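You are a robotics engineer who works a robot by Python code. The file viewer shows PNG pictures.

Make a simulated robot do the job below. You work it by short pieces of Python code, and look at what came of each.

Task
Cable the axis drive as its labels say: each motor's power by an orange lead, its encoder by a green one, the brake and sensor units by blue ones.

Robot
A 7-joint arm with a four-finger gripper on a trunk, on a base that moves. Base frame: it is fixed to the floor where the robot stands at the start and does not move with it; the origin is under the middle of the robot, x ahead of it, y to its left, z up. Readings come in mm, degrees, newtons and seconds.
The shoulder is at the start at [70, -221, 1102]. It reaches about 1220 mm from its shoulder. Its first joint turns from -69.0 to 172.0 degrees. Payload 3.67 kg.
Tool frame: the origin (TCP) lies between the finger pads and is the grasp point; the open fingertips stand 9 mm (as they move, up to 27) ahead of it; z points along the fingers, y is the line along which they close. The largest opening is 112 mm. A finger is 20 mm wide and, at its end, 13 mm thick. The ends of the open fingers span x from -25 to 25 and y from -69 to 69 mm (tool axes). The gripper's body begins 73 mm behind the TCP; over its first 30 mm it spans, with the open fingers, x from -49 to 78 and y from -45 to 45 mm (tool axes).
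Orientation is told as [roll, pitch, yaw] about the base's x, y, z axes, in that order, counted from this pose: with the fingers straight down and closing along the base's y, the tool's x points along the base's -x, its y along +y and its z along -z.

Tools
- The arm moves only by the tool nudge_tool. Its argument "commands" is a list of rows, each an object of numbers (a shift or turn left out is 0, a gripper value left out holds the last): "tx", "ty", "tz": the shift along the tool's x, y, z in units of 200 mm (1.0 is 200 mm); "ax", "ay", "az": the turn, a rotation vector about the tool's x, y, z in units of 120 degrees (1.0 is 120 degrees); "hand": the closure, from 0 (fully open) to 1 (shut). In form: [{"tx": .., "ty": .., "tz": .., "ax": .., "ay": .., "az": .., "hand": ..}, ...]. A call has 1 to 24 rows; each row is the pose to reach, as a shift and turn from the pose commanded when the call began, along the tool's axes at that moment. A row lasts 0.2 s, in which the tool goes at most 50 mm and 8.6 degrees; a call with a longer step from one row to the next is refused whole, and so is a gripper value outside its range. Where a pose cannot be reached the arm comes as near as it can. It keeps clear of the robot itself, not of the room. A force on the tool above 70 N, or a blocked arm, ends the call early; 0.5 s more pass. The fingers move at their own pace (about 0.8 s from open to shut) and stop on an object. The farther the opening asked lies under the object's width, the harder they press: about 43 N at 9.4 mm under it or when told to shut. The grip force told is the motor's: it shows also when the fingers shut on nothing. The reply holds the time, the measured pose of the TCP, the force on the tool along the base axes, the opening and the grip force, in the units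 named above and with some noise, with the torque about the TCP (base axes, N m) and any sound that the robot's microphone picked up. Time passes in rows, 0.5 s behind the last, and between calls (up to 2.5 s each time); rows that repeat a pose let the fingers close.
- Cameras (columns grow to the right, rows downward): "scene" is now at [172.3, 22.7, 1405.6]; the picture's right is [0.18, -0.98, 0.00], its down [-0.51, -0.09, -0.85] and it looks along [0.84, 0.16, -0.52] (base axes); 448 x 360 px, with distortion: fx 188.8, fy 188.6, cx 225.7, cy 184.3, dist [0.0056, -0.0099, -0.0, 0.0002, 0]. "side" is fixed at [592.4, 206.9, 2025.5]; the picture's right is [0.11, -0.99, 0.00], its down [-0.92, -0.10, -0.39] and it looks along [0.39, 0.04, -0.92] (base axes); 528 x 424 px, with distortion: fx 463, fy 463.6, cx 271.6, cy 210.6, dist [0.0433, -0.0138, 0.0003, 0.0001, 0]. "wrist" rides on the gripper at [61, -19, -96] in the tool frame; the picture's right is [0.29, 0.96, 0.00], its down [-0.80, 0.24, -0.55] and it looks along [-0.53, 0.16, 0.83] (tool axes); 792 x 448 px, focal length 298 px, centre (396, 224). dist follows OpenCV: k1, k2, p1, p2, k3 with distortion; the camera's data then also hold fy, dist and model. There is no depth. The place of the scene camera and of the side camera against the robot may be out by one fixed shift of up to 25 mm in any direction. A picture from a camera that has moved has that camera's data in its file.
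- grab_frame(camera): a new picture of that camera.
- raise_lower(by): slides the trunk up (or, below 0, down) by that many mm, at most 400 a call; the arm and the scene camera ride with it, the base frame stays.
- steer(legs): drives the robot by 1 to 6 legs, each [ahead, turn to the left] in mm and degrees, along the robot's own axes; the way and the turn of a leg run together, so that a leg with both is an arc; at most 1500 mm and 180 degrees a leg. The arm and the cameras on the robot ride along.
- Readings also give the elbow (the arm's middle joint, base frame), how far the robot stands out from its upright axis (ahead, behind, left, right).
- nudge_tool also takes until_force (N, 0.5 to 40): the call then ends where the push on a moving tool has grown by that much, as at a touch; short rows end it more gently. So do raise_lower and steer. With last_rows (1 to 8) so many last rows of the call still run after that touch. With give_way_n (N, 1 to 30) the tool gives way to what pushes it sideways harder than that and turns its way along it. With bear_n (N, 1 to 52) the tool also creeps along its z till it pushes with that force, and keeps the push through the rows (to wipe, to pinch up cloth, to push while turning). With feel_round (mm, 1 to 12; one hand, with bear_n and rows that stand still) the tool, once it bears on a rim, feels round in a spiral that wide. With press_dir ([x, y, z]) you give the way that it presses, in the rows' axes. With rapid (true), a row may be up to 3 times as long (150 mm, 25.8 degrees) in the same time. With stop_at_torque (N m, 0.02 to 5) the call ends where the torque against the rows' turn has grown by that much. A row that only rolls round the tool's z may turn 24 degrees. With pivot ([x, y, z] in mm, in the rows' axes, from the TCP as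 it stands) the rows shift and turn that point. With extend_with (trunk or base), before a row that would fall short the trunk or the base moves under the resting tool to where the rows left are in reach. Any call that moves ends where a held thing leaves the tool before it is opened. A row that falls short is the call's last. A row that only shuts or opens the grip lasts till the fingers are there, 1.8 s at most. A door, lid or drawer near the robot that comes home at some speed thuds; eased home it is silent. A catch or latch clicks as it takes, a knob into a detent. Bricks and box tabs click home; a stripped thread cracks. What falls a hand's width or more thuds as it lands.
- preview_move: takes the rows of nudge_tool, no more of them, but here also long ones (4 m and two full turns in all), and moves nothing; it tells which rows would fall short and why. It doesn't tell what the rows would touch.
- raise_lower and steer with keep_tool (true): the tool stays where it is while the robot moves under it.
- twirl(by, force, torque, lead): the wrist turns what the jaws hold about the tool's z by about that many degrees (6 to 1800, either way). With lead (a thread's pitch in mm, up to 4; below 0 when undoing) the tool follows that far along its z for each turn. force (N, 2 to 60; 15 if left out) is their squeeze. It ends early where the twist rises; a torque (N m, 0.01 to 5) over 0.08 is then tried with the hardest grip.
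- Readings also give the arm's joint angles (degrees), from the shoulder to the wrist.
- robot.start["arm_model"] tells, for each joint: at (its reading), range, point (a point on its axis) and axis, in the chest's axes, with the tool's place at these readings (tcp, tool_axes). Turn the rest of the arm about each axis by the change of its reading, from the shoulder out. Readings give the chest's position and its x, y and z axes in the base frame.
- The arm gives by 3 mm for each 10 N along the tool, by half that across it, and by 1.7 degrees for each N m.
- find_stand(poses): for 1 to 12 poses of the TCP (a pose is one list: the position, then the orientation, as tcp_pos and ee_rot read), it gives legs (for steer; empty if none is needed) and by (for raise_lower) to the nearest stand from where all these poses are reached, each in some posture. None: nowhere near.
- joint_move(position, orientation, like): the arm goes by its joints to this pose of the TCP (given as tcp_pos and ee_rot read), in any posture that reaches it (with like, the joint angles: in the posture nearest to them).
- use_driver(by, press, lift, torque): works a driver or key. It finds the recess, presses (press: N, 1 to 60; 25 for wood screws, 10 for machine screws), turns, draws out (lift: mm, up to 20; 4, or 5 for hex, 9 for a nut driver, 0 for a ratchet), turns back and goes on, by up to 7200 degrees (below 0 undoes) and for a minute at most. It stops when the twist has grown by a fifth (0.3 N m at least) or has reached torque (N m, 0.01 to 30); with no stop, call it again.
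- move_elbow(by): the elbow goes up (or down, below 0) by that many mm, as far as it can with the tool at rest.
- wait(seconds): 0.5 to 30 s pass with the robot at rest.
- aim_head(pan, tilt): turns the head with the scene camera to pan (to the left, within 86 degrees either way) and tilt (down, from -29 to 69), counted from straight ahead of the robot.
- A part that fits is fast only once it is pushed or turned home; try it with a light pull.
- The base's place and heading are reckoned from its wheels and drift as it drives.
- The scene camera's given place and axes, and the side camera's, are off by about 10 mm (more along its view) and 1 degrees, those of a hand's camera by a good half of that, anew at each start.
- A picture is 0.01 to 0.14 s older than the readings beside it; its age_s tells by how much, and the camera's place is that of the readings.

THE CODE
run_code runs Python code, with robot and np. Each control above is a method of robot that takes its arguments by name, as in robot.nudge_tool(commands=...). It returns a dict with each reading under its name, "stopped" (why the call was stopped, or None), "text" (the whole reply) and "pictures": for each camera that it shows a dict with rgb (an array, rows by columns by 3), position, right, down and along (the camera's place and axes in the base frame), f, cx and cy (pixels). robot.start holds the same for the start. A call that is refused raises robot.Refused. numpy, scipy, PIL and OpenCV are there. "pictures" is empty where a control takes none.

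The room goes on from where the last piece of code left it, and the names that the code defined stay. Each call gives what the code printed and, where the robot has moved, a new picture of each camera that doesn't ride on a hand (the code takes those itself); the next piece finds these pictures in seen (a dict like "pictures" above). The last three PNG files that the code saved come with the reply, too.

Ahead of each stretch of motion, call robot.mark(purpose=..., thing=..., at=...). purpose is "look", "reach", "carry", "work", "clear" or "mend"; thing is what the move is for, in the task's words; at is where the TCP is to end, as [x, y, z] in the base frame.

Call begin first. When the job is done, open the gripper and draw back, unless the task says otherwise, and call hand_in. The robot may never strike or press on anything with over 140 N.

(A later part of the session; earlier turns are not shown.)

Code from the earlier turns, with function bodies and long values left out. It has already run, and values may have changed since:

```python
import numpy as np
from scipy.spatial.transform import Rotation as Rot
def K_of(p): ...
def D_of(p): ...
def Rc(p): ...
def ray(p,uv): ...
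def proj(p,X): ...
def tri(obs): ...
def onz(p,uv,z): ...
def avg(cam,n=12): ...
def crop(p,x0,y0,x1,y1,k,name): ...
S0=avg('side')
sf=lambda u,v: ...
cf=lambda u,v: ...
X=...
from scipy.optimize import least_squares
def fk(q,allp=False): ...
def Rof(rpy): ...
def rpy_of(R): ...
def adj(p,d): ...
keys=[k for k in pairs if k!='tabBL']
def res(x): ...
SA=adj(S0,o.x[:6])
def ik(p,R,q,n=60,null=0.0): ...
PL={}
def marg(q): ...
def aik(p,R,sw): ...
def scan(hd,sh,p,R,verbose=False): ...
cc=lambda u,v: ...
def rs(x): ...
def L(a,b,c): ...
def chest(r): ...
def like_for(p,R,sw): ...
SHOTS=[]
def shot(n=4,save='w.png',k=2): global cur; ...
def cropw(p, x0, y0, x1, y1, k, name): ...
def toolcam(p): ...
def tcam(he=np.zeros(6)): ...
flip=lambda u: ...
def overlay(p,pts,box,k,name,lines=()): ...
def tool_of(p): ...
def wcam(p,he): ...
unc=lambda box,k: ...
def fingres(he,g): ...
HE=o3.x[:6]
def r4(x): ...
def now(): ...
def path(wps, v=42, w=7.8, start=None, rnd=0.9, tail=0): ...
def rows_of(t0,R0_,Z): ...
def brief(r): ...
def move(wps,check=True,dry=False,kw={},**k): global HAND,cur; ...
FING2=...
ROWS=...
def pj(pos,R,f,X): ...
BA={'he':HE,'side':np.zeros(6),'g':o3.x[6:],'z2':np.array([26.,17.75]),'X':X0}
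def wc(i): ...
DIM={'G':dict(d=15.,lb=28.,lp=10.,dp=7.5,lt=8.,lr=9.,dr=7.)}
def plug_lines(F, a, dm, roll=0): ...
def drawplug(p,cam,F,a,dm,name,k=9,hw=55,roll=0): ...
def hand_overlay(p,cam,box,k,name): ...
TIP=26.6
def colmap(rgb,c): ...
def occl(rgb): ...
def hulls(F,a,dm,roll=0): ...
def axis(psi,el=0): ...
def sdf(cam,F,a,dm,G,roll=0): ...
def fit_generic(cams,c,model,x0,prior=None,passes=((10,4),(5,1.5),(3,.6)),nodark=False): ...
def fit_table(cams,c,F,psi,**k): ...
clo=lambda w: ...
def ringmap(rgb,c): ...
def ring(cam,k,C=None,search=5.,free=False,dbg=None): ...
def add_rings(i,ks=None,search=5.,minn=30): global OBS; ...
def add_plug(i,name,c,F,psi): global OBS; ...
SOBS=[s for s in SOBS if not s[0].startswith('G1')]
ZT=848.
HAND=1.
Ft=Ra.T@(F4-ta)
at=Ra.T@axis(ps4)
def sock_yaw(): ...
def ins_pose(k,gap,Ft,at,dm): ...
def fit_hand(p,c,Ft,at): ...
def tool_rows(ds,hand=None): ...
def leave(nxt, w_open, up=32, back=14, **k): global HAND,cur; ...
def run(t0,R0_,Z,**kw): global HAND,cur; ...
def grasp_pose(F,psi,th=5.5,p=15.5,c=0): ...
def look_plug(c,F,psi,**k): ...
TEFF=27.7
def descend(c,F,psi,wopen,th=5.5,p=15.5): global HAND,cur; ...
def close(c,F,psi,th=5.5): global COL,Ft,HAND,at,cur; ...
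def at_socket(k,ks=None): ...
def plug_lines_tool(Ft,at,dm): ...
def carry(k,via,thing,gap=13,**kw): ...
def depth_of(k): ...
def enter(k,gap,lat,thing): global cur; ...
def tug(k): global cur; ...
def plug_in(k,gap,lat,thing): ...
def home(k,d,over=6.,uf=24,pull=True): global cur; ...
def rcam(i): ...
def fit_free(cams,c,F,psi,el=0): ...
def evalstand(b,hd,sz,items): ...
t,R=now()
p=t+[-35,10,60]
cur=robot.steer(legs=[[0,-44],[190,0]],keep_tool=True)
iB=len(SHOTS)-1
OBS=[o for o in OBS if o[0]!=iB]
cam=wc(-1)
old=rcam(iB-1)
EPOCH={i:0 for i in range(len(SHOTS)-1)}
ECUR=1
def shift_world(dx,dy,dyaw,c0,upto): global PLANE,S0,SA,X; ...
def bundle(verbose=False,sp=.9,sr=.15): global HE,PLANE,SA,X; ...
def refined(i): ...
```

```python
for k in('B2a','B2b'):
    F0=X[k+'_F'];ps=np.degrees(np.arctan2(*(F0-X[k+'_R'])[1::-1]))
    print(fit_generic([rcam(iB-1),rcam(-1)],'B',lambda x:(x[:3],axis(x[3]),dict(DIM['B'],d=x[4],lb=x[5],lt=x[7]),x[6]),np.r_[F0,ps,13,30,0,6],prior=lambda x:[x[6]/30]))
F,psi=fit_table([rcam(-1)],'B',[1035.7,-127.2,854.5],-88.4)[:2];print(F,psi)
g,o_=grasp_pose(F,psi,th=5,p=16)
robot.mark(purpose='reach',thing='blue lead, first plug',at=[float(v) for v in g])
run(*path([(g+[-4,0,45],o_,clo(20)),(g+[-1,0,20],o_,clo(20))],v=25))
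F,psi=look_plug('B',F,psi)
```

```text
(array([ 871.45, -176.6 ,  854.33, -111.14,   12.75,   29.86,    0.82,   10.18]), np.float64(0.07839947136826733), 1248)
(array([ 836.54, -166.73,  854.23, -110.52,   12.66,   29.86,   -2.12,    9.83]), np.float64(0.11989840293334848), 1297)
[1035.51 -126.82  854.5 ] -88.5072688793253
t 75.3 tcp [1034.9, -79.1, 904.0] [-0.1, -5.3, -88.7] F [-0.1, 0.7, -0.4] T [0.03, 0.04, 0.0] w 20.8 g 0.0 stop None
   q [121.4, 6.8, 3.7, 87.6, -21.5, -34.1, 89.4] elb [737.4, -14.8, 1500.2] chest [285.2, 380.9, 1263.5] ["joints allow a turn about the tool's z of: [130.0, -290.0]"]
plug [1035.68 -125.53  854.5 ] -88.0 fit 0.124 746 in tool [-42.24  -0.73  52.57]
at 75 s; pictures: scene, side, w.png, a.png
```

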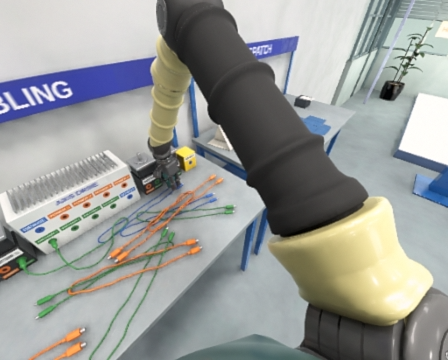

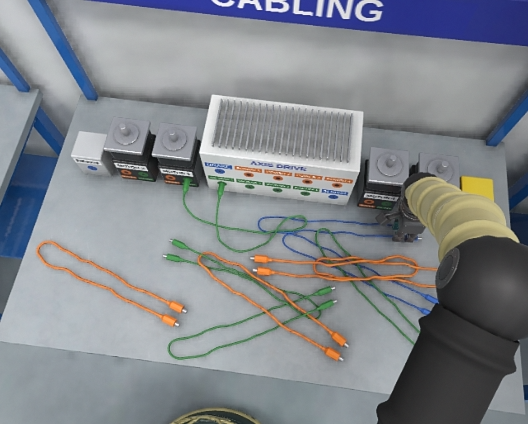

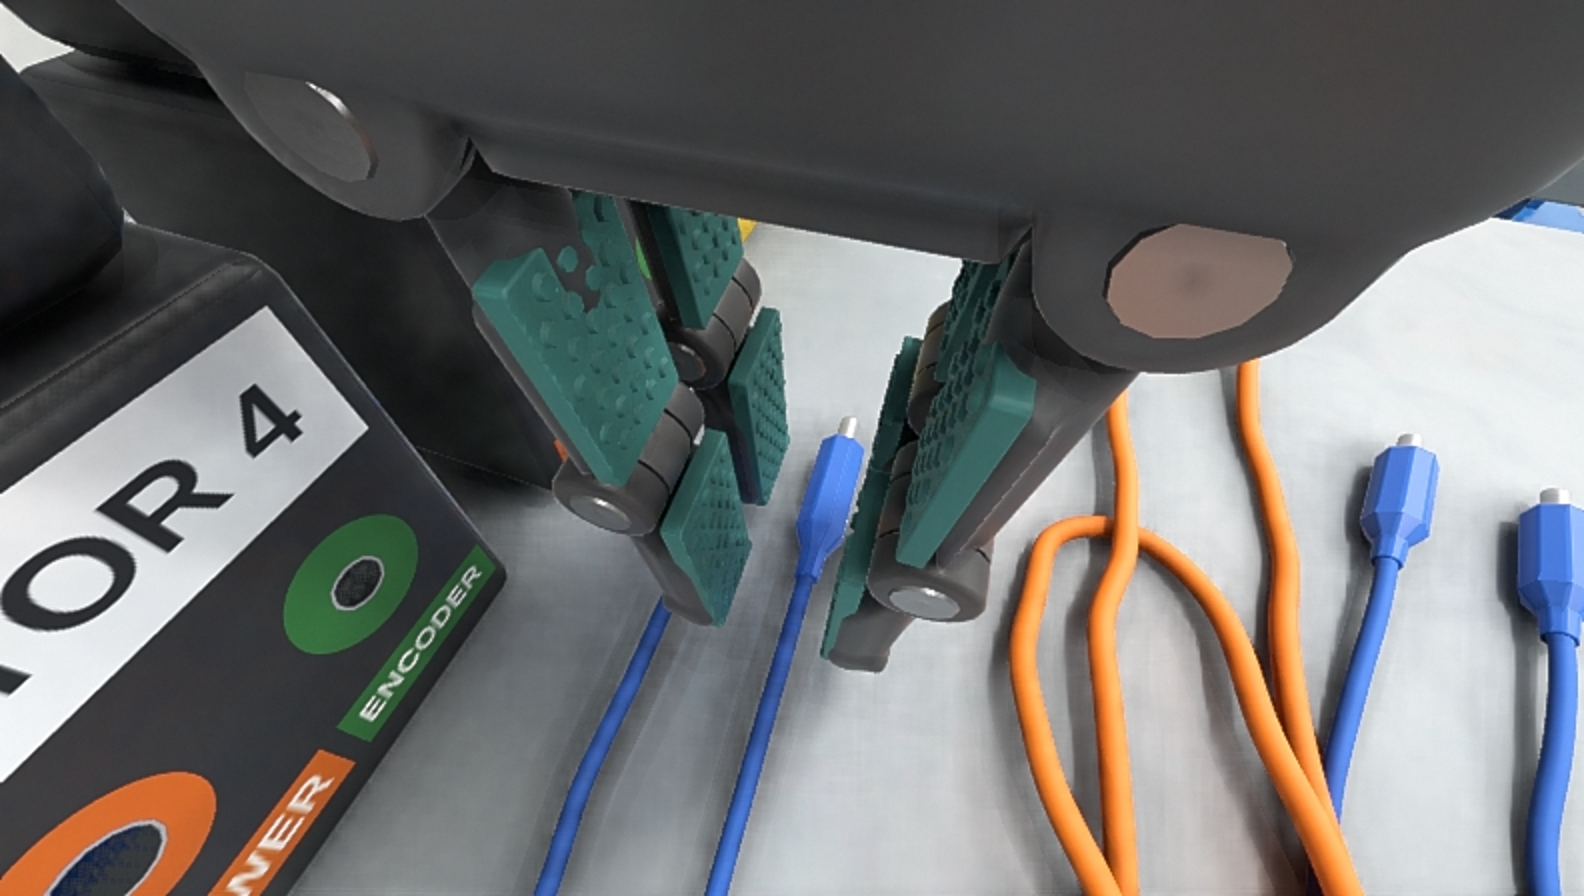

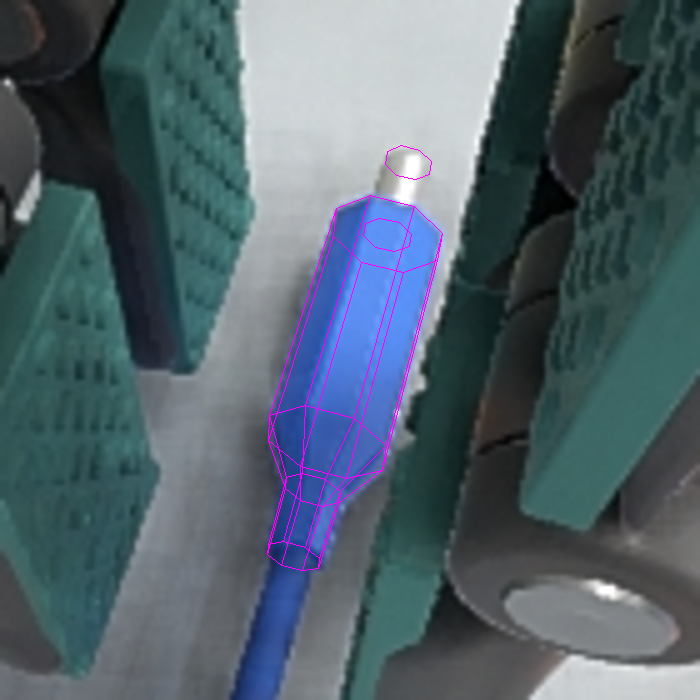

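```python
DIM['B']=dict(d=12.8,lb=30.,lp=12.,dp=6.,lt=7.5,lr=7.5,dr=6.6)
F,psi=fit_table([wc(-1)],'B',F,psi)[:2]
if descend('B',F+[-1,0,0],psi,20,th=5,p=16) and close('B',F,psi,th=5):
    t,R=now()
    carry('d14',[(t+[-8,4,45],[0,-5,-80],1),([1005,40,955],[0,-5,-25],1)],'blue lead, first plug to drive SENSOR',v=30,w=7.5)
    gap,lat=at_socket('d14')
```

```text
t 77.3 tcp [1031.9, -83.0, 878.7] [0.3, -4.9, -88.1] F [0.6, 0.8, 1.1] T [0.06, 0.0, 0.03] w 20.8 g 0.2 stop stopped in row 7: the force on the tool changed by as much as was asked; the commanded pose now lies on the row's line, as far along as the tool got
   q [119.3, 7.8, 4.2, 87.1, -23.0, -32.4, 89.7] elb [740.9, -26.7, 1483.4] chest [285.4, 381.0, 1263.1] ["joints allow a turn about the tool's z of: [130.0, -290.0]", "stopped in row 7: the force on the tool changed by as much as was asked; the commanded pose now lies on the row's line, as far along as the tool got"]
touch height error 0.9
t 77.9 tcp [1032.1, -83.3, 878.5] [0.3, -4.9, -88.1] F [0.3, -0.3, -0.3] T [0.01, 0.04, 0.03] w 13.3 g 42.8 stop None
   q [119.3, 7.9, 4.2, 87.1, -23.0, -32.4, 89.6] elb [740.9, -26.7, 1483.4] chest [285.4, 381.0, 1263.1] ['mean force: [0.02, 0.4, 0.87]', "joints allow a turn about the tool's z of: [130.0, -290.0]"]
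in hand [-39.67  -0.31  26.77] [-1.   -0.02  0.08] fit 0.115 384
t 81.2 tcp [1044.2, 104.1, 918.4] [0.0, -5.2, -0.9] F [0.5, -0.4, 0.6] T [-0.02, 0.01, 0.02] w 13.3 g 42.9 stop None
   q [120.6, 10.0, 24.7, 94.4, -49.6, -34.4, 34.3] elb [734.9, -29.9, 1499.6] chest [286.4, 380.6, 1263.9] ["joints allow a turn about the tool's z of: [200.0, -220.0]"]
{'d10': 44, 'd11': 84, 'd12': 52, 'd14': 55, 'mC_p': 90, 'mC_e': 90}
BA 20.2 189 he [-5.06  4.18 -2.71 -0.28  0.66  0.23] yaw -1.26 E [-4.23  1.45  0.49] last D [ 0.56 -0.16  0.15  0.03 -0.01 -0.01] res 0.11
d14 [1110.12  102.76  896.31] gap 12.8 lat [-0.01 -0.64  1.99] axis [ 1.   -0.02  0.  ]
at 81 s; pictures: scene, side, b.png, w.png, a.png
```

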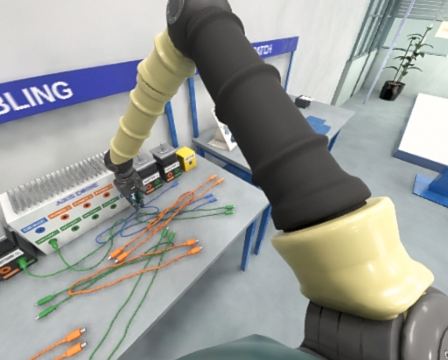

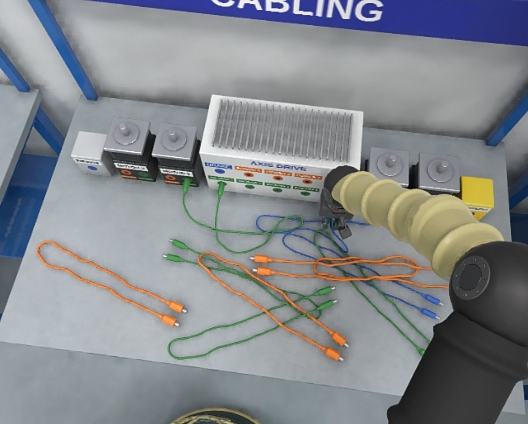

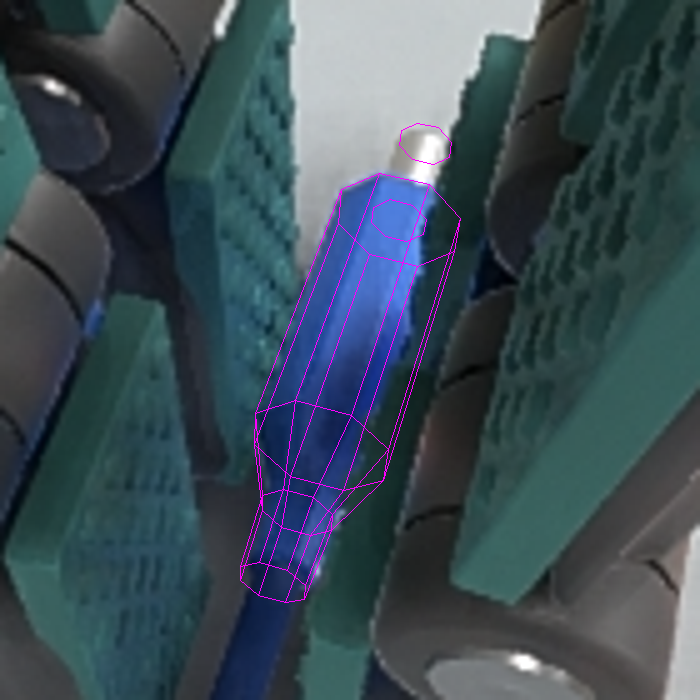

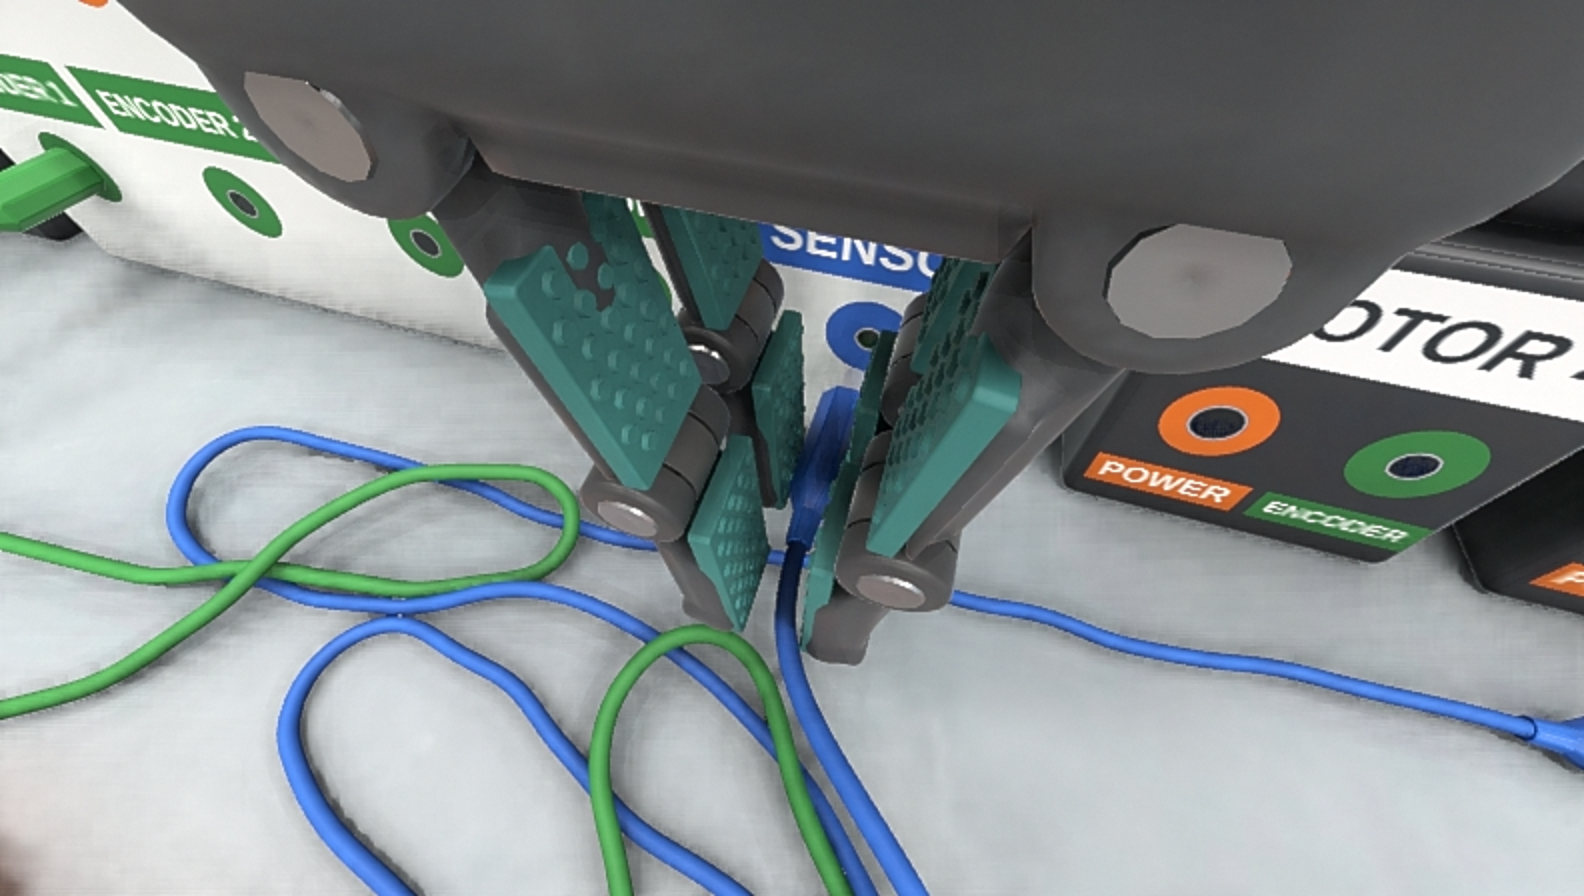

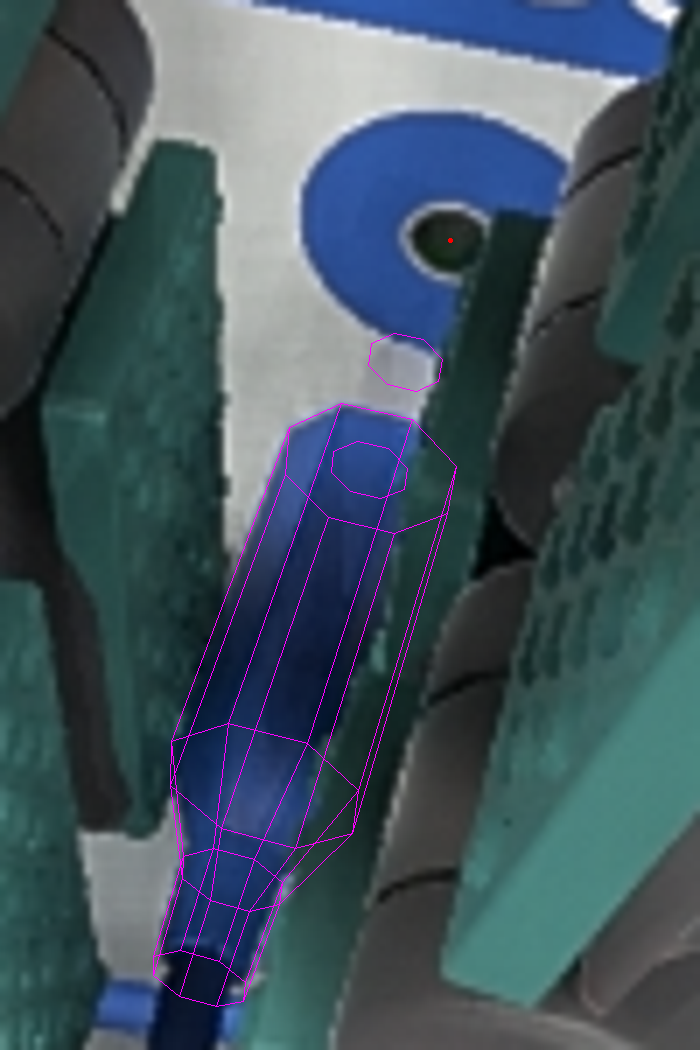

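```python
def enter(k,gap,lat,thing):
    global cur
    t,R=refined(-1);n_=axis(sock_yaw())
    robot.mark(purpose='work',thing=thing,at=[float(v) for v in t+lat+n_*(gap+12)])
    ss=[s for s in (gap-18,gap-13,gap-8,gap-4) if s>1.5]+list(np.arange(gap-1.5,gap+12,1.7))
    cur=robot.nudge_tool(commands=tool_rows([R.T@(lat+n_*s) for s in ss]),until_force=9);brief(cur)
    d,l,R=depth_of(k);print('depth',round(d,1),l);return d
_b=brief
def brief(r):
    print('t',r['time'],'tcp',r['tcp_pos'],r['ee_rot'],'F',r['contact_force'],'T',r['torque'],'w',r['width'],'g',r['grasp_force'],'stop',(r['stopped'] or '')[:60])
    ex=[l for l in r['text'].split('\n') if not l.startswith(('time','tcp_pos','ee_rot','contact_force','torque','width','grasp_force','joint','elbow','trunk','robot x','stands','chest','head','stopped','mean f'))]
    print('   q',r['joint angles'],'lean',round(np.degrees(np.hypot(*r['chest axes'][2][:2])),2),ex if ex else '')
plug_in('d14',gap,lat,'blue plug into drive SENSOR')
```

```text
t 83.5 tcp [1064.2, 104.7, 920.7] [-0.2, -4.9, -0.8] F [-6.8, 0.3, 1.6] T [0.0, 0.13, 0.04] w 13.3 g 42.4 stop 
   q [119.3, 10.1, 25.8, 91.0, -48.3, -36.9, 32.1] lean 0.03 
depth 6.1 [0.01 0.56 0.57]
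t 85.5 tcp [1070.0, 104.5, 920.8] [-0.2, -5.5, -0.9] F [-14.1, -2.3, 8.0] T [-0.11, -0.32, -0.17] w 13.3 g 42.6 stop stopped in row 7: the force on the tool changed by as much a
   q [119.2, 9.7, 25.7, 90.4, -48.3, -36.4, 32.0] lean 0.03 ['heard: snap']
depth 13.4 [0.   0.16 1.3 ] snap True
t 86.4 tcp [1068.6, 103.8, 920.8] [-0.2, -5.3, -0.8] F [9.4, -2.2, -3.1] T [-0.09, -0.06, -0.06] w 13.3 g 43.3 stop 
   q [119.4, 9.7, 25.5, 90.8, -48.2, -36.3, 32.0] lean 0.07 
pull 9.4 depth 11.8
seated True
at 86 s; pictures: scene, side, a.png
```

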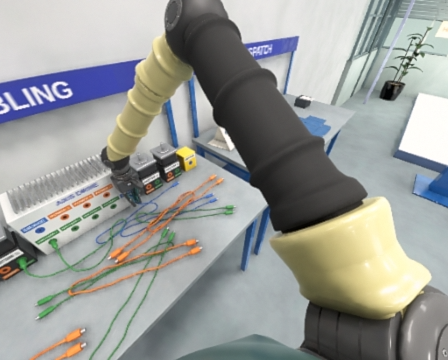

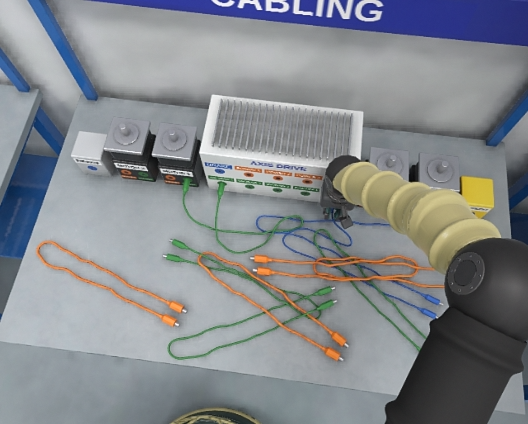

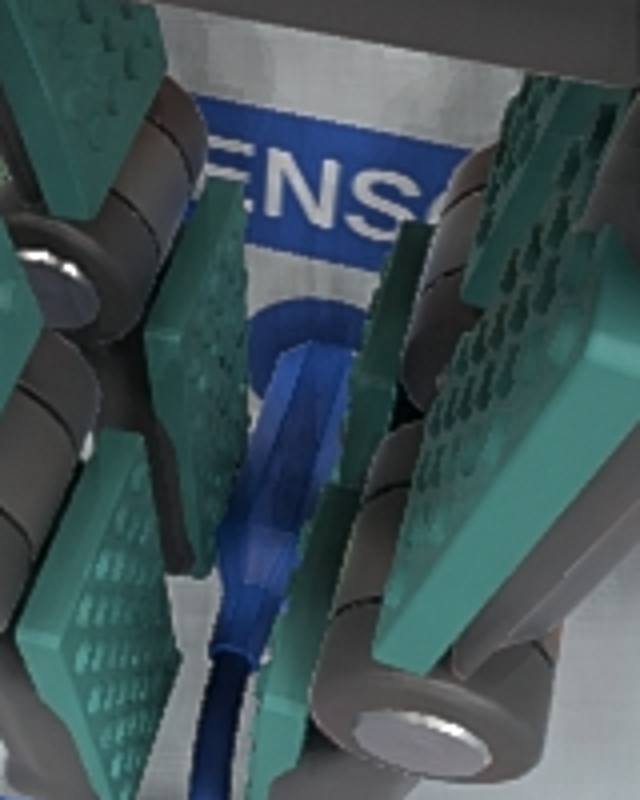

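```python
u2=unc((0,0),2);s7=lambda u,v,o=(60,100):((u+.5)/7-.5+o[0],(v+.5)/7-.5+o[1])
c0_=rcam(0);n_=axis(sock_yaw())
for nm,a_,b_ in(('flange FL',u2(701,297),s7(645,376)),('flange FR',u2(837,328),s7(912,410)),('drive top FL',u2(886,280),s7(976,368))):
    P,e=tri([(c0_,a_),(SA,b_)]);print(nm,P,np.array(e),'behind face',(P-X['mB_e'])@n_)
for nm,b_ in(('sensor top FL',s7(1337,655,(270,110))),('sensor top FR',s7(1565,678,(270,110))),('brake top FL',s7(78,388)),('D flange FL',s7(1040,535,(270,110))),('D flange FR',s7(1328,563,(270,110)))):
    o_,d_=ray(SA,b_);print(nm,o_+d_*((X['d12']-o_)@n_)/(d_@n_))
S2=avg('side',2);S2c=dict(SA,rgb=S0['rgb'])
print(fit_table([S2c],'B',*PL['B1a'],passes=((3,1),(2.5,.7))),fit_table([S2c],'B',*PL['B1b'],passes=((3,1),(2.5,.7))))
i_=[i for i in range(len(SHOTS)) if abs(tool_of(SHOTS[i])[0][0]-1044)<4 and abs(tool_of(SHOTS[i])[0][1]-104)<5][0];print(onz(rcam(i_),u2(1536,729),854.4),onz(rcam(iB+1),u2(622,600),854.4))
```

```text
flange FL [1126.45  563.81 1004.76] [0.39 0.39] behind face 6.366129173513773
flange FR [1122.45  467.1  1007.39] [0.81 0.81] behind face 4.491331841855945
drive top FL [1121.46  440.86 1043.7 ] [0.61 0.61] behind face 4.073293942188159
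sensor top FL [1103.35 -208.4   946.51]
sensor top FR [1101.65 -285.92  949.62]
brake top FL [1125.09  783.52  954.25]
D flange FL [1106.06  -84.91 1011.23]
D flange FR [1103.99 -179.29 1015.23]
(array([1063.51, -122.74,  854.4 ]), np.float64(-90.64136250463936), np.float64(0.12587842110773997), 181) (array([1035.31, -127.38,  854.4 ]), np.float64(-86.87320752814834), np.float64(0.13045636368322808), 179)
[1064.61  -80.97  854.4 ] [1063.77  -78.54  854.4 ]
at 86 s; pictures: none, as the robot has not moved
```

```python
def leave(nxt,w_open,up=32,back=14,**k):
    global cur,HAND
    t,R=now();o_=rpy_of(R);h=clo(w_open);rel=np.clip(np.array(cur['contact_force'])/3.6,-3,3)*[1,.5,.5]
    t0,R0_,Z=path([(t+[-back*.3,0,up],o_,h)]+nxt,start=(t+rel,R),**k)
    hs=[h]+[x[2] for x in nxt if x[2] is not None];Z[:,6]=np.where(Z[:,2]<t[2]+up*.8,h,Z[:,6]) if len(hs)>1 else h
    k0=int(np.argmax(Z[:,2]>=t[2]+up*.8));Z[:k0+1,6]=h
    if len(hs)>1:Z[k0:,6]=hs[-1] if abs(hs[-1]-h)>.03 else h
    Z=np.vstack([np.r_[t+rel,o_,h],Z]);return run(t,R,Z)
def grasp_pose(F,psi,th=5.5,p=15.5,c=0,roll=0,wo=20):
    R=Rof([roll,-th,psi]);low=np.array([25,-np.sign(roll)*(wo/2+5),TEFF]);a=axis(psi);s=np.cross([0,0,1.],a)
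    tz=ZT+c-(R@low)[2];zt=TIP
    t=F-a*p-R@np.array([-25,0,TIP]);t[2]=tz
    t=t+s*(((F-t)@R[:,1])/(s@R[:,1]));return t,[roll,-th,psi]
def descend(c,F,psi,wopen,th=5.5,p=15.5,roll=0):
    global cur,HAND,GR
    g,o_=grasp_pose(F,psi,th,p,roll=roll,wo=wopen);t,R=tool_of(SHOTS[-1]);h=t[2]-g[2];GR=dict(th=th,roll=roll,wo=wopen)
    dz=[z for z in(40,35,30,24,19,14,9) if z<h-3]+[5,2.5,1,-.3,-1.6,-2.9,-4.2,-5.5]
    up=-Rof([roll,0,psi])[:,2]
    Z=[np.r_[g+up*z,o_,clo(wopen)] for z in dz]
    if h<30: Z[0][:2]=(Z[0][:2]*2+t[:2])/3
    cur=robot.nudge_tool(commands=rows_of(t,R,Z),until_force=3.5);HAND=clo(wopen);brief(cur)
    dzz=cur['tcp_pos'][2]-g[2];print('touch height error',round(dzz,1));return cur['stopped'] is not None and abs(dzz)<3.
def close(c,F,psi,el=0,dz=0):
    global cur,HAND,Ft,at,COL
    th,roll=GR['th'],GR['roll']
    cur=robot.nudge_tool(commands=[dict(hand=1.)]);HAND=1.;brief(cur);COL=c;dm=DIM[c]
    W=shot(1,save=None);t,R=tool_of(W);e_=rpy_of(R);Rn=Rof([(roll+e_[0])/2,-(th-e_[1])/2,e_[2]])
    tn=t.copy();tn[2]=ZT-(Rn@[25,-np.sign(roll)*(GR['wo']/2+5),TEFF])[2];ct=tcam(HE)
    cam=dict(ct,rgb=W['rgb'],position=tn+Rn@ct['position'],right=Rn@ct['right'],down=Rn@ct['down'],along=Rn@ct['along'])
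    F0=F+Rn[:,1]*((tn-F)@Rn[:,1]);z=ZT+dm['d']/2+dz
    x,e,n=fit_generic([cam],c,lambda x:(np.array([x[0],x[1],z]),axis(x[2],el),dm,roll),[F0[0],F0[1],e_[2]],passes=((6,2),(3,.6)))
    F_=np.array([x[0],x[1],z]);Ft=Rn.T@(F_-tn);at=Rn.T@axis(x[2],el)
    print('in hand',Ft,at,'fit',round(e,3),n);drawplug(W,cam,F_,axis(x[2],el),dm,'b.png',k=5,hw=70,roll=roll)
    at[1]*=.5;at/=np.linalg.norm(at)
    return abs(cur['width']-dm['d'])<2.5
def tug(k):
    global cur
    n_=axis(sock_yaw());R=now()[1];b=(max(0,-np.array(cur['contact_force'])@n_)+4.5)/(3.4 if cur['stopped'] else 2.95)
    cur=robot.nudge_tool(commands=tool_rows([R.T@(-n_*s) for s in (b*.6,b,b)]));brief(cur)
    d,l,R=depth_of(k);f=np.array(cur['contact_force'])@n_;print('pull',round(f,1),'depth',round(d,1))
    W=shot(1,save=None);cropw(W,340,110,500,310,4,'a.png');return f>1.8 and d>DIM[COL]['lp']-2.5
F,psi=np.array([1064,-123,854.4]),-90.5
g,o_=grasp_pose(F,psi,th=1.5,p=11,roll=6,wo=21);print(g,o_,Rof(o_).T@(F-g))
robot.mark(purpose='reach',thing='blue lead, second plug',at=[float(v) for v in g])
leave([([1025,50,965],[0,-5,-25],clo(21)),([1035,-60,945],[5,-2,-82],clo(21)),(g+[-5,0,22],o_,clo(21))],26,v=32)
F,psi=look_plug('B',F,psi)
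```

```text
[1061.76  -86.3   877.81] [6, -1.5, -90.5] [-36.06   0.    24.5 ]
t 90.0 tcp [1055.2, -85.6, 902.3] [5.7, -1.4, -90.4] F [-0.3, 0.2, -0.1] T [0.04, -0.01, 0.01] w 21.9 g 0.0 stop 
   q [120.8, 10.8, 6.0, 86.8, -20.6, -29.6, 87.9] lean 0.01 
plug [1064.19 -121.2   854.4 ] -90.0 fit 0.072 809 in tool [-34.38   4.89  48.87]
at 90 s; pictures: scene, side, w.png, a.png
```

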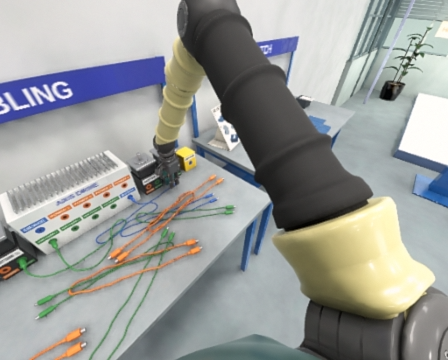

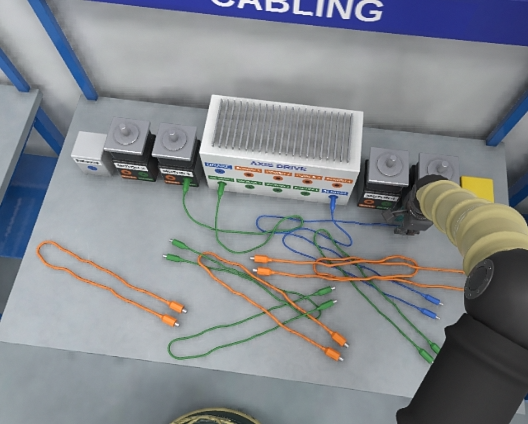

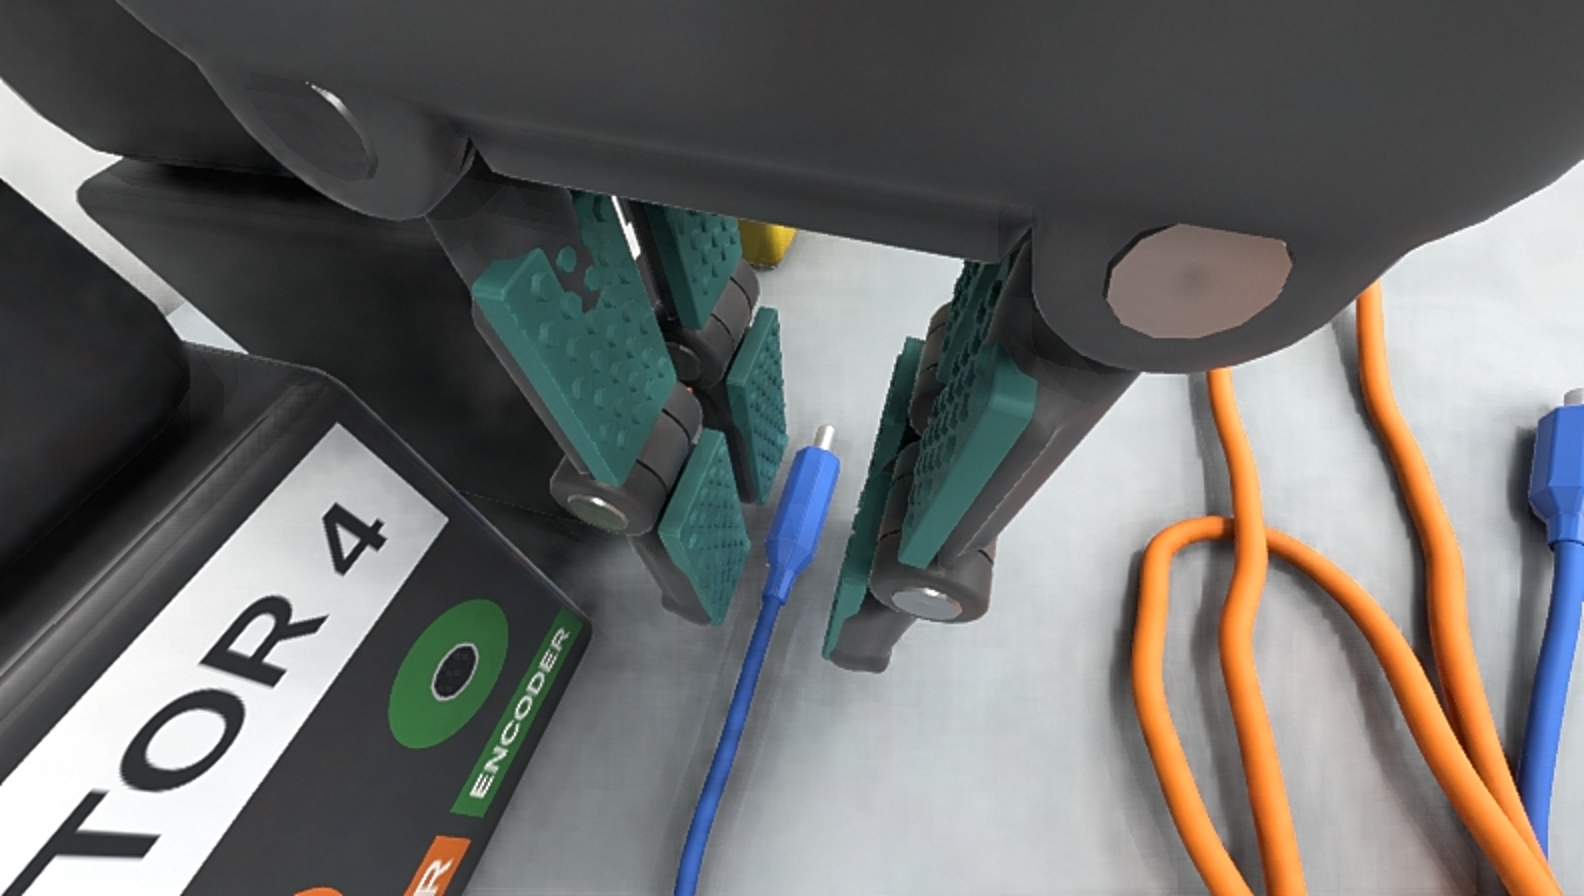

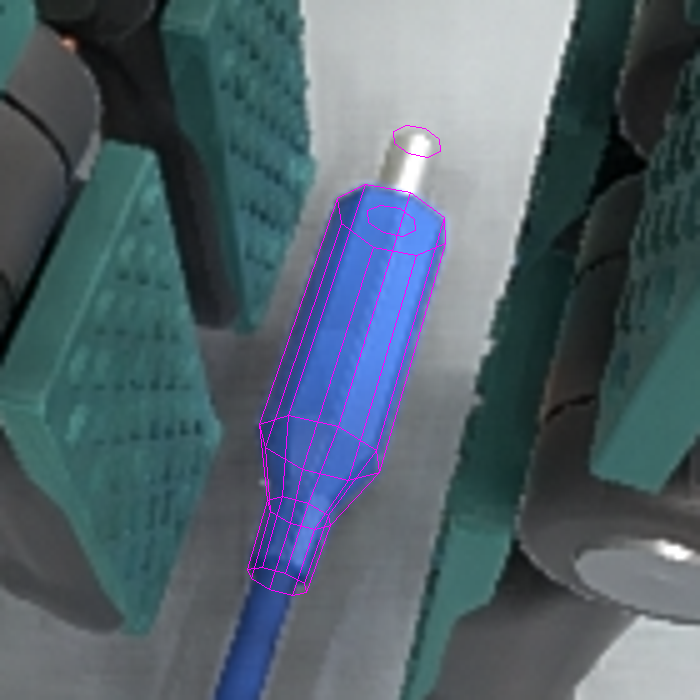

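```python
add_rings(-1)
if descend('B',F,psi,21,th=1.5,p=11,roll=6) and close('B',F,psi):
    t,R=now()
    carry('sens',[(t+[-22,-12,42],[4,-1.5,-85],1),([1012,-205,925],[0,-1.5,-25],1)],'blue lead, second plug to SENSOR unit',v=28,w=7.5)
    gap,lat=at_socket('sens')
```

```text
t 92.0 tcp [1060.3, -84.8, 880.4] [5.9, -1.7, -90.3] F [-0.2, 0.3, 1.0] T [0.09, 0.04, 0.01] w 21.9 g 0.1 stop stopped in row 7: the force on the tool changed by as much a
   q [118.5, 10.2, 5.8, 85.2, -20.4, -28.4, 87.9] lean 0.02 
touch height error 2.6
t 92.5 tcp [1060.3, -85.2, 880.2] [5.9, -1.6, -90.4] F [-0.5, 0.2, 0.1] T [0.0, 0.01, -0.01] w 13.5 g 43.2 stop 
   q [118.4, 10.2, 5.8, 85.2, -20.4, -28.4, 87.8] lean 0.02 
in hand [-33.9   -0.1   24.42] [-1.   -0.01  0.02] fit 0.184 398
t 96.0 tcp [1043.4, -248.3, 919.5] [-0.4, -1.4, -0.7] F [-0.3, 0.4, -0.9] T [0.0, 0.01, -0.02] w 13.1 g 42.8 stop 
   q [114.9, 33.2, 22.9, 74.1, -46.6, -50.2, -0.2] lean 0.03 
{'mC_p': 70, 'mC_e': 85, 'mD_p': 70, 'sens': 49}
BA 21.1 199 he [-5.12  4.15 -2.66 -0.29  0.67  0.21] yaw -1.25 E [-4.01  1.77  0.48] last D [-0.41  0.36  0.35  0.03 -0.01  0.08] res 0.06
sens [1102.79 -249.47  892.75] gap 13.1 lat [ 0.02  0.71 -1.76] axis [ 1.   -0.01 -0.  ]
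at 96 s; pictures: scene, side, b.png, w.png, a.png
```

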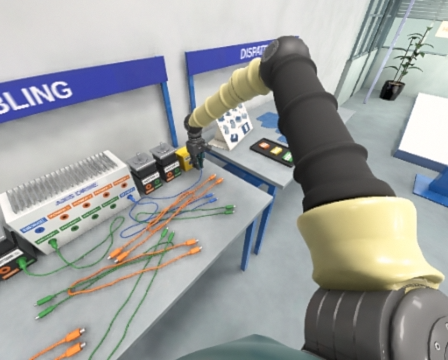

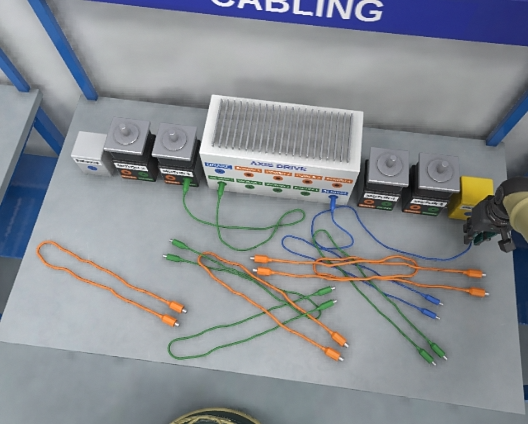

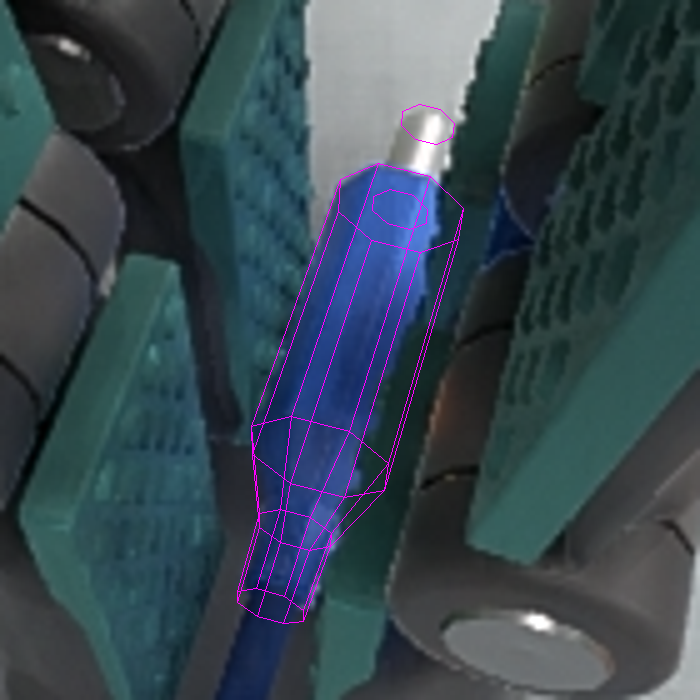

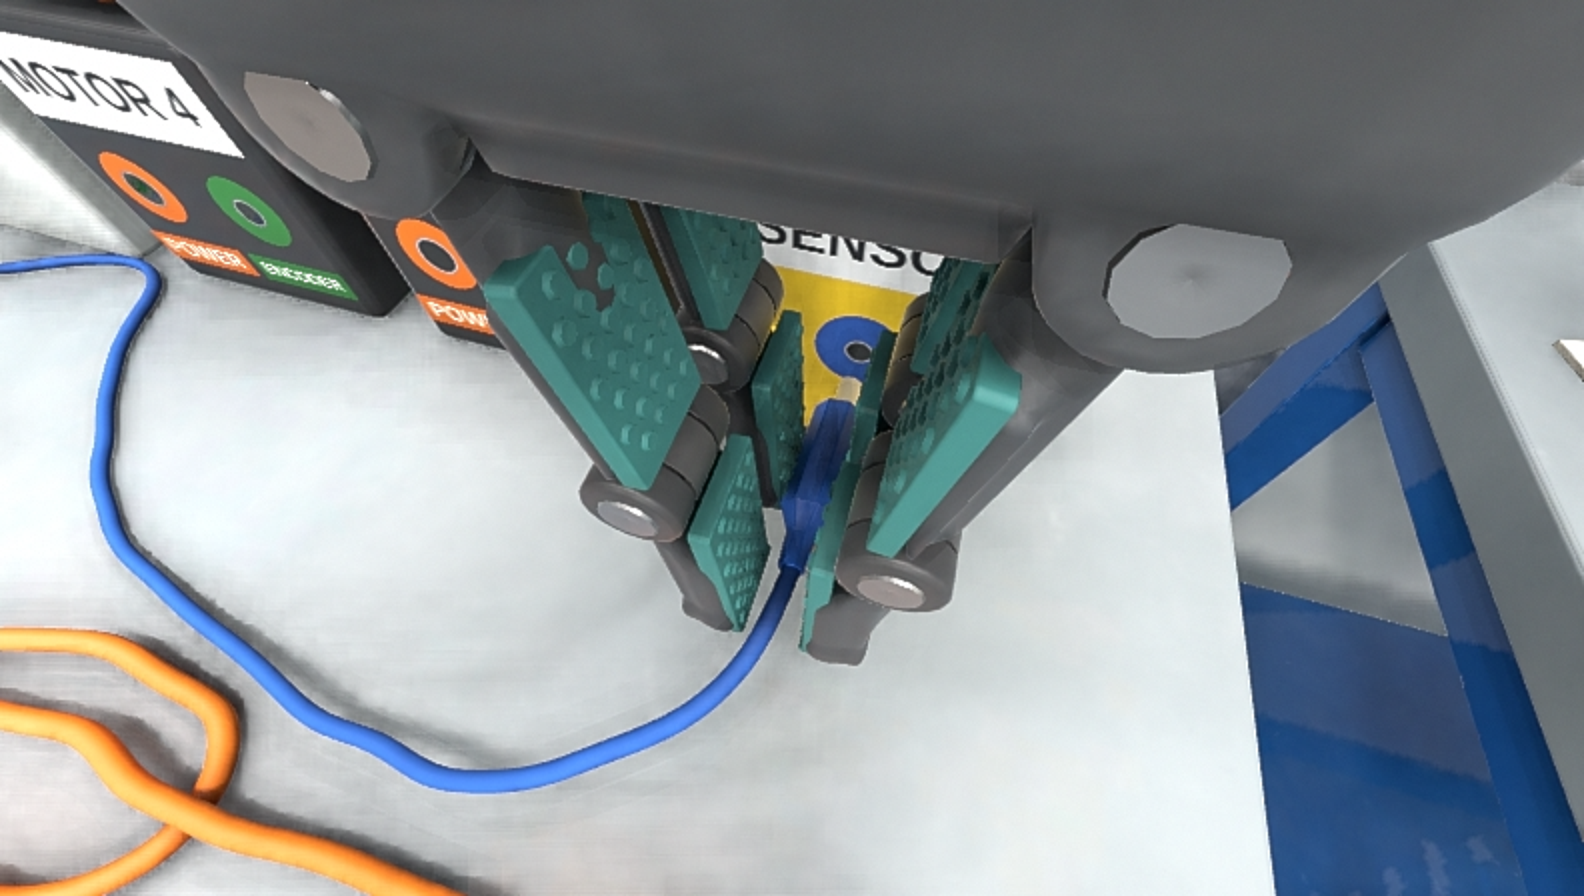

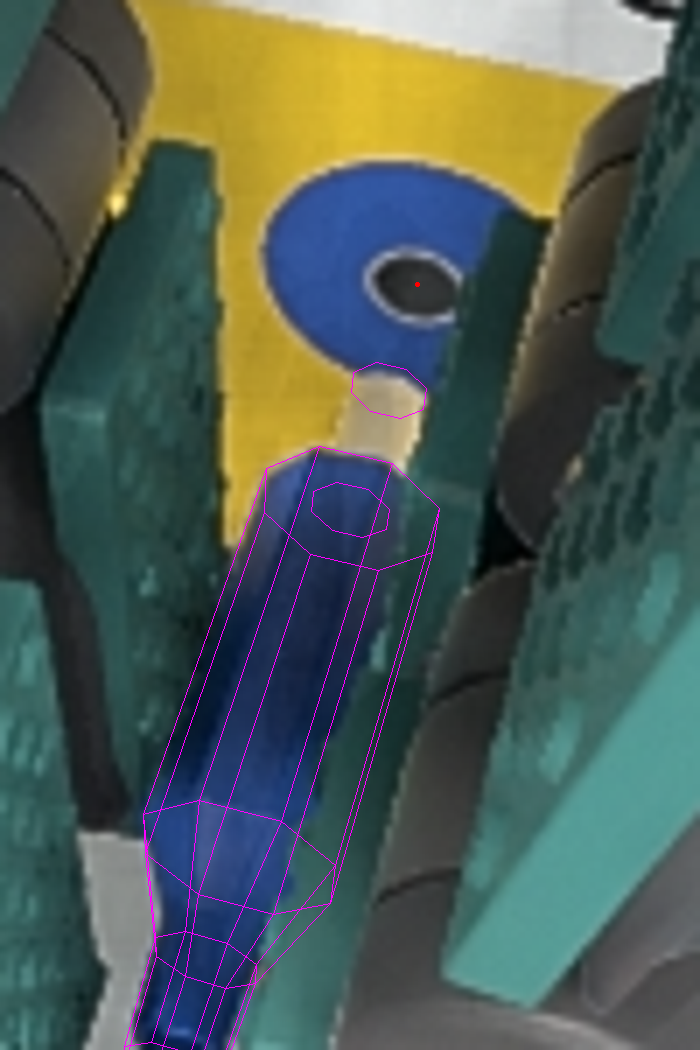

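```python
DIM['B']['lp']=10.5
plug_in('sens',gap+1.5,lat+[0,0,.45],'blue plug into SENSOR unit')
```

```text
t 99.0 tcp [1063.5, -248.9, 918.2] [-0.4, -1.4, -0.7] F [-0.7, -1.4, -1.6] T [0.0, 0.1, -0.08] w 13.1 g 43.0 stop stopped in row 11: the force on the tool changed by as much 
   q [113.1, 31.7, 23.9, 70.3, -45.1, -51.7, -1.4] lean 0.05 
depth 4.8 [0.01 0.38 1.8 ]
t 100.7 tcp [1068.4, -247.8, 918.3] [-0.5, -0.6, -0.9] F [-19.3, -0.9, 0.7] T [-0.02, 0.37, -0.07] w 13.1 g 42.6 stop 
   q [112.1, 31.0, 24.3, 68.4, -44.2, -53.2, -2.2] lean 0.08 ['heard: snap']
depth 9.3 [0.01 0.65 0.67] snap True
t 101.6 tcp [1068.1, -247.7, 917.7] [-0.5, -1.5, -0.8] F [2.2, -0.5, -0.5] T [0.0, -0.03, -0.02] w 13.1 g 42.9 stop 
   q [112.7, 31.3, 23.9, 69.5, -44.6, -51.8, -1.8] lean 0.05 
pull 2.2 depth 10.1
seated True
at 102 s; pictures: scene, side, a.png
```

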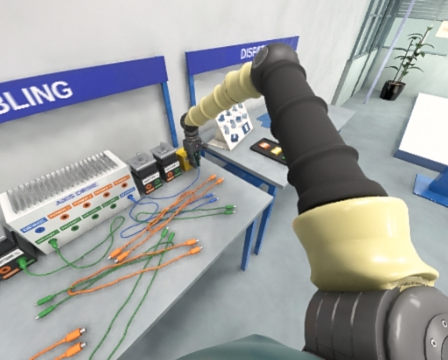

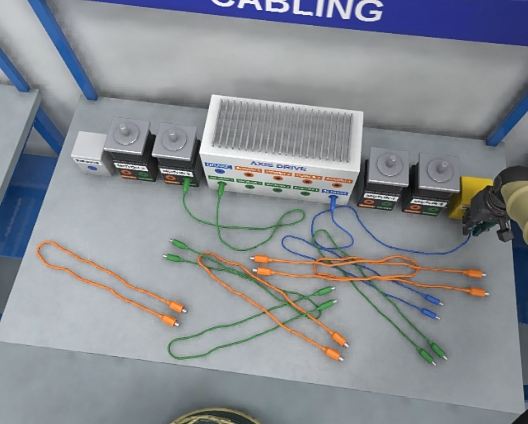

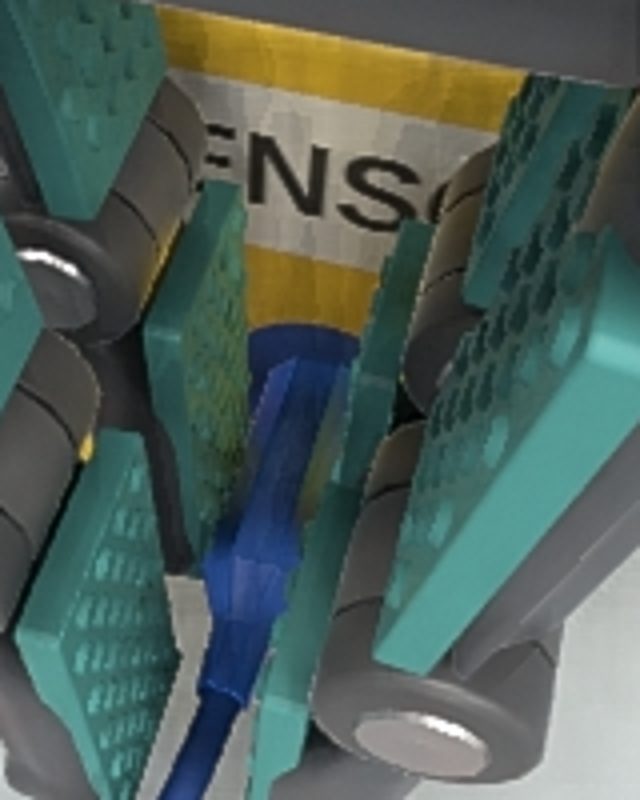

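```python
def side_now():
    p=robot.grab_frame(camera='side')['pictures']['side'];return dict(SA,rgb=p['rgb'])
def side_fit(ks,sc=None):
    sc=sc or side_now()
    for k in ks:
        F_,ps,e,n=fit_table([sc],k[0],*PL[k],passes=((3,1),(2.5,.7)));print(k,F_,round(ps,1),'moved',np.linalg.norm(F_-PL[k][0]).round(1),'e',round(e,2));PL[k]=(F_,ps)
    return sc
sc=side_fit(['G3a','G3b','G4a','G4b','O4a','O4b','O2a','O2b','G2a','G2b'])
crop(sc,150,180,510,390,4,'b.png')
F,psi=PL['G3a'];g,o_=grasp_pose(F,psi,th=6,p=16.5)
robot.mark(purpose='reach',thing='green lead, first plug',at=[float(v) for v in g])
leave([([1010,-190,975],[0,-4,-20],clo(24)),(g+[15,-25,75],[0,-6,psi+5],clo(24)),(g+[0,0,24],o_,clo(24))],26,v=42)
F,psi=look_plug('G',F,psi)
```

```text
G3a [874.82  91.81 855.25] -65.2 moved 4.6 e 0.08
G3b [841.91  85.88 855.25] -59.6 moved 4.8 e 0.16
G4a [ 746.06 -181.28  855.25] -131.2 moved 6.2 e 0.06
G4b [ 730.65 -155.47  855.25] -128.6 moved 6.8 e 0.08
O4a [932.53 291.53 858.5 ] 89.7 moved 4.6 e 0.11
O4b [901.28 280.67 858.5 ] 89.4 moved 5.2 e 0.18
O2a [746.44  51.35 858.5 ] -123.3 moved 5.6 e 0.11
O2b [713.79  63.23 858.5 ] -112.4 moved 6.0 e 0.11
G2a [955.41 506.61 855.25] 71.2 moved 6.8 e 0.08
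G2b [913.99 514.64 855.25] 82.1 moved 6.6 e 0.08
t 105.5 tcp [857.1, 132.5, 903.5] [0.1, -5.9, -65.4] F [-0.5, 0.3, -0.3] T [-0.02, 0.02, 0.0] w 25.9 g 0.1 stop 
   q [133.3, -11.0, 8.5, 120.6, -23.6, -10.1, 89.3] lean 0.02 
plug [874.95  92.19 855.25] -65.4 fit 0.053 744 in tool [-39.49   1.07  51.21]
at 105 s; pictures: scene, side, b.png, w.png, a.png
```

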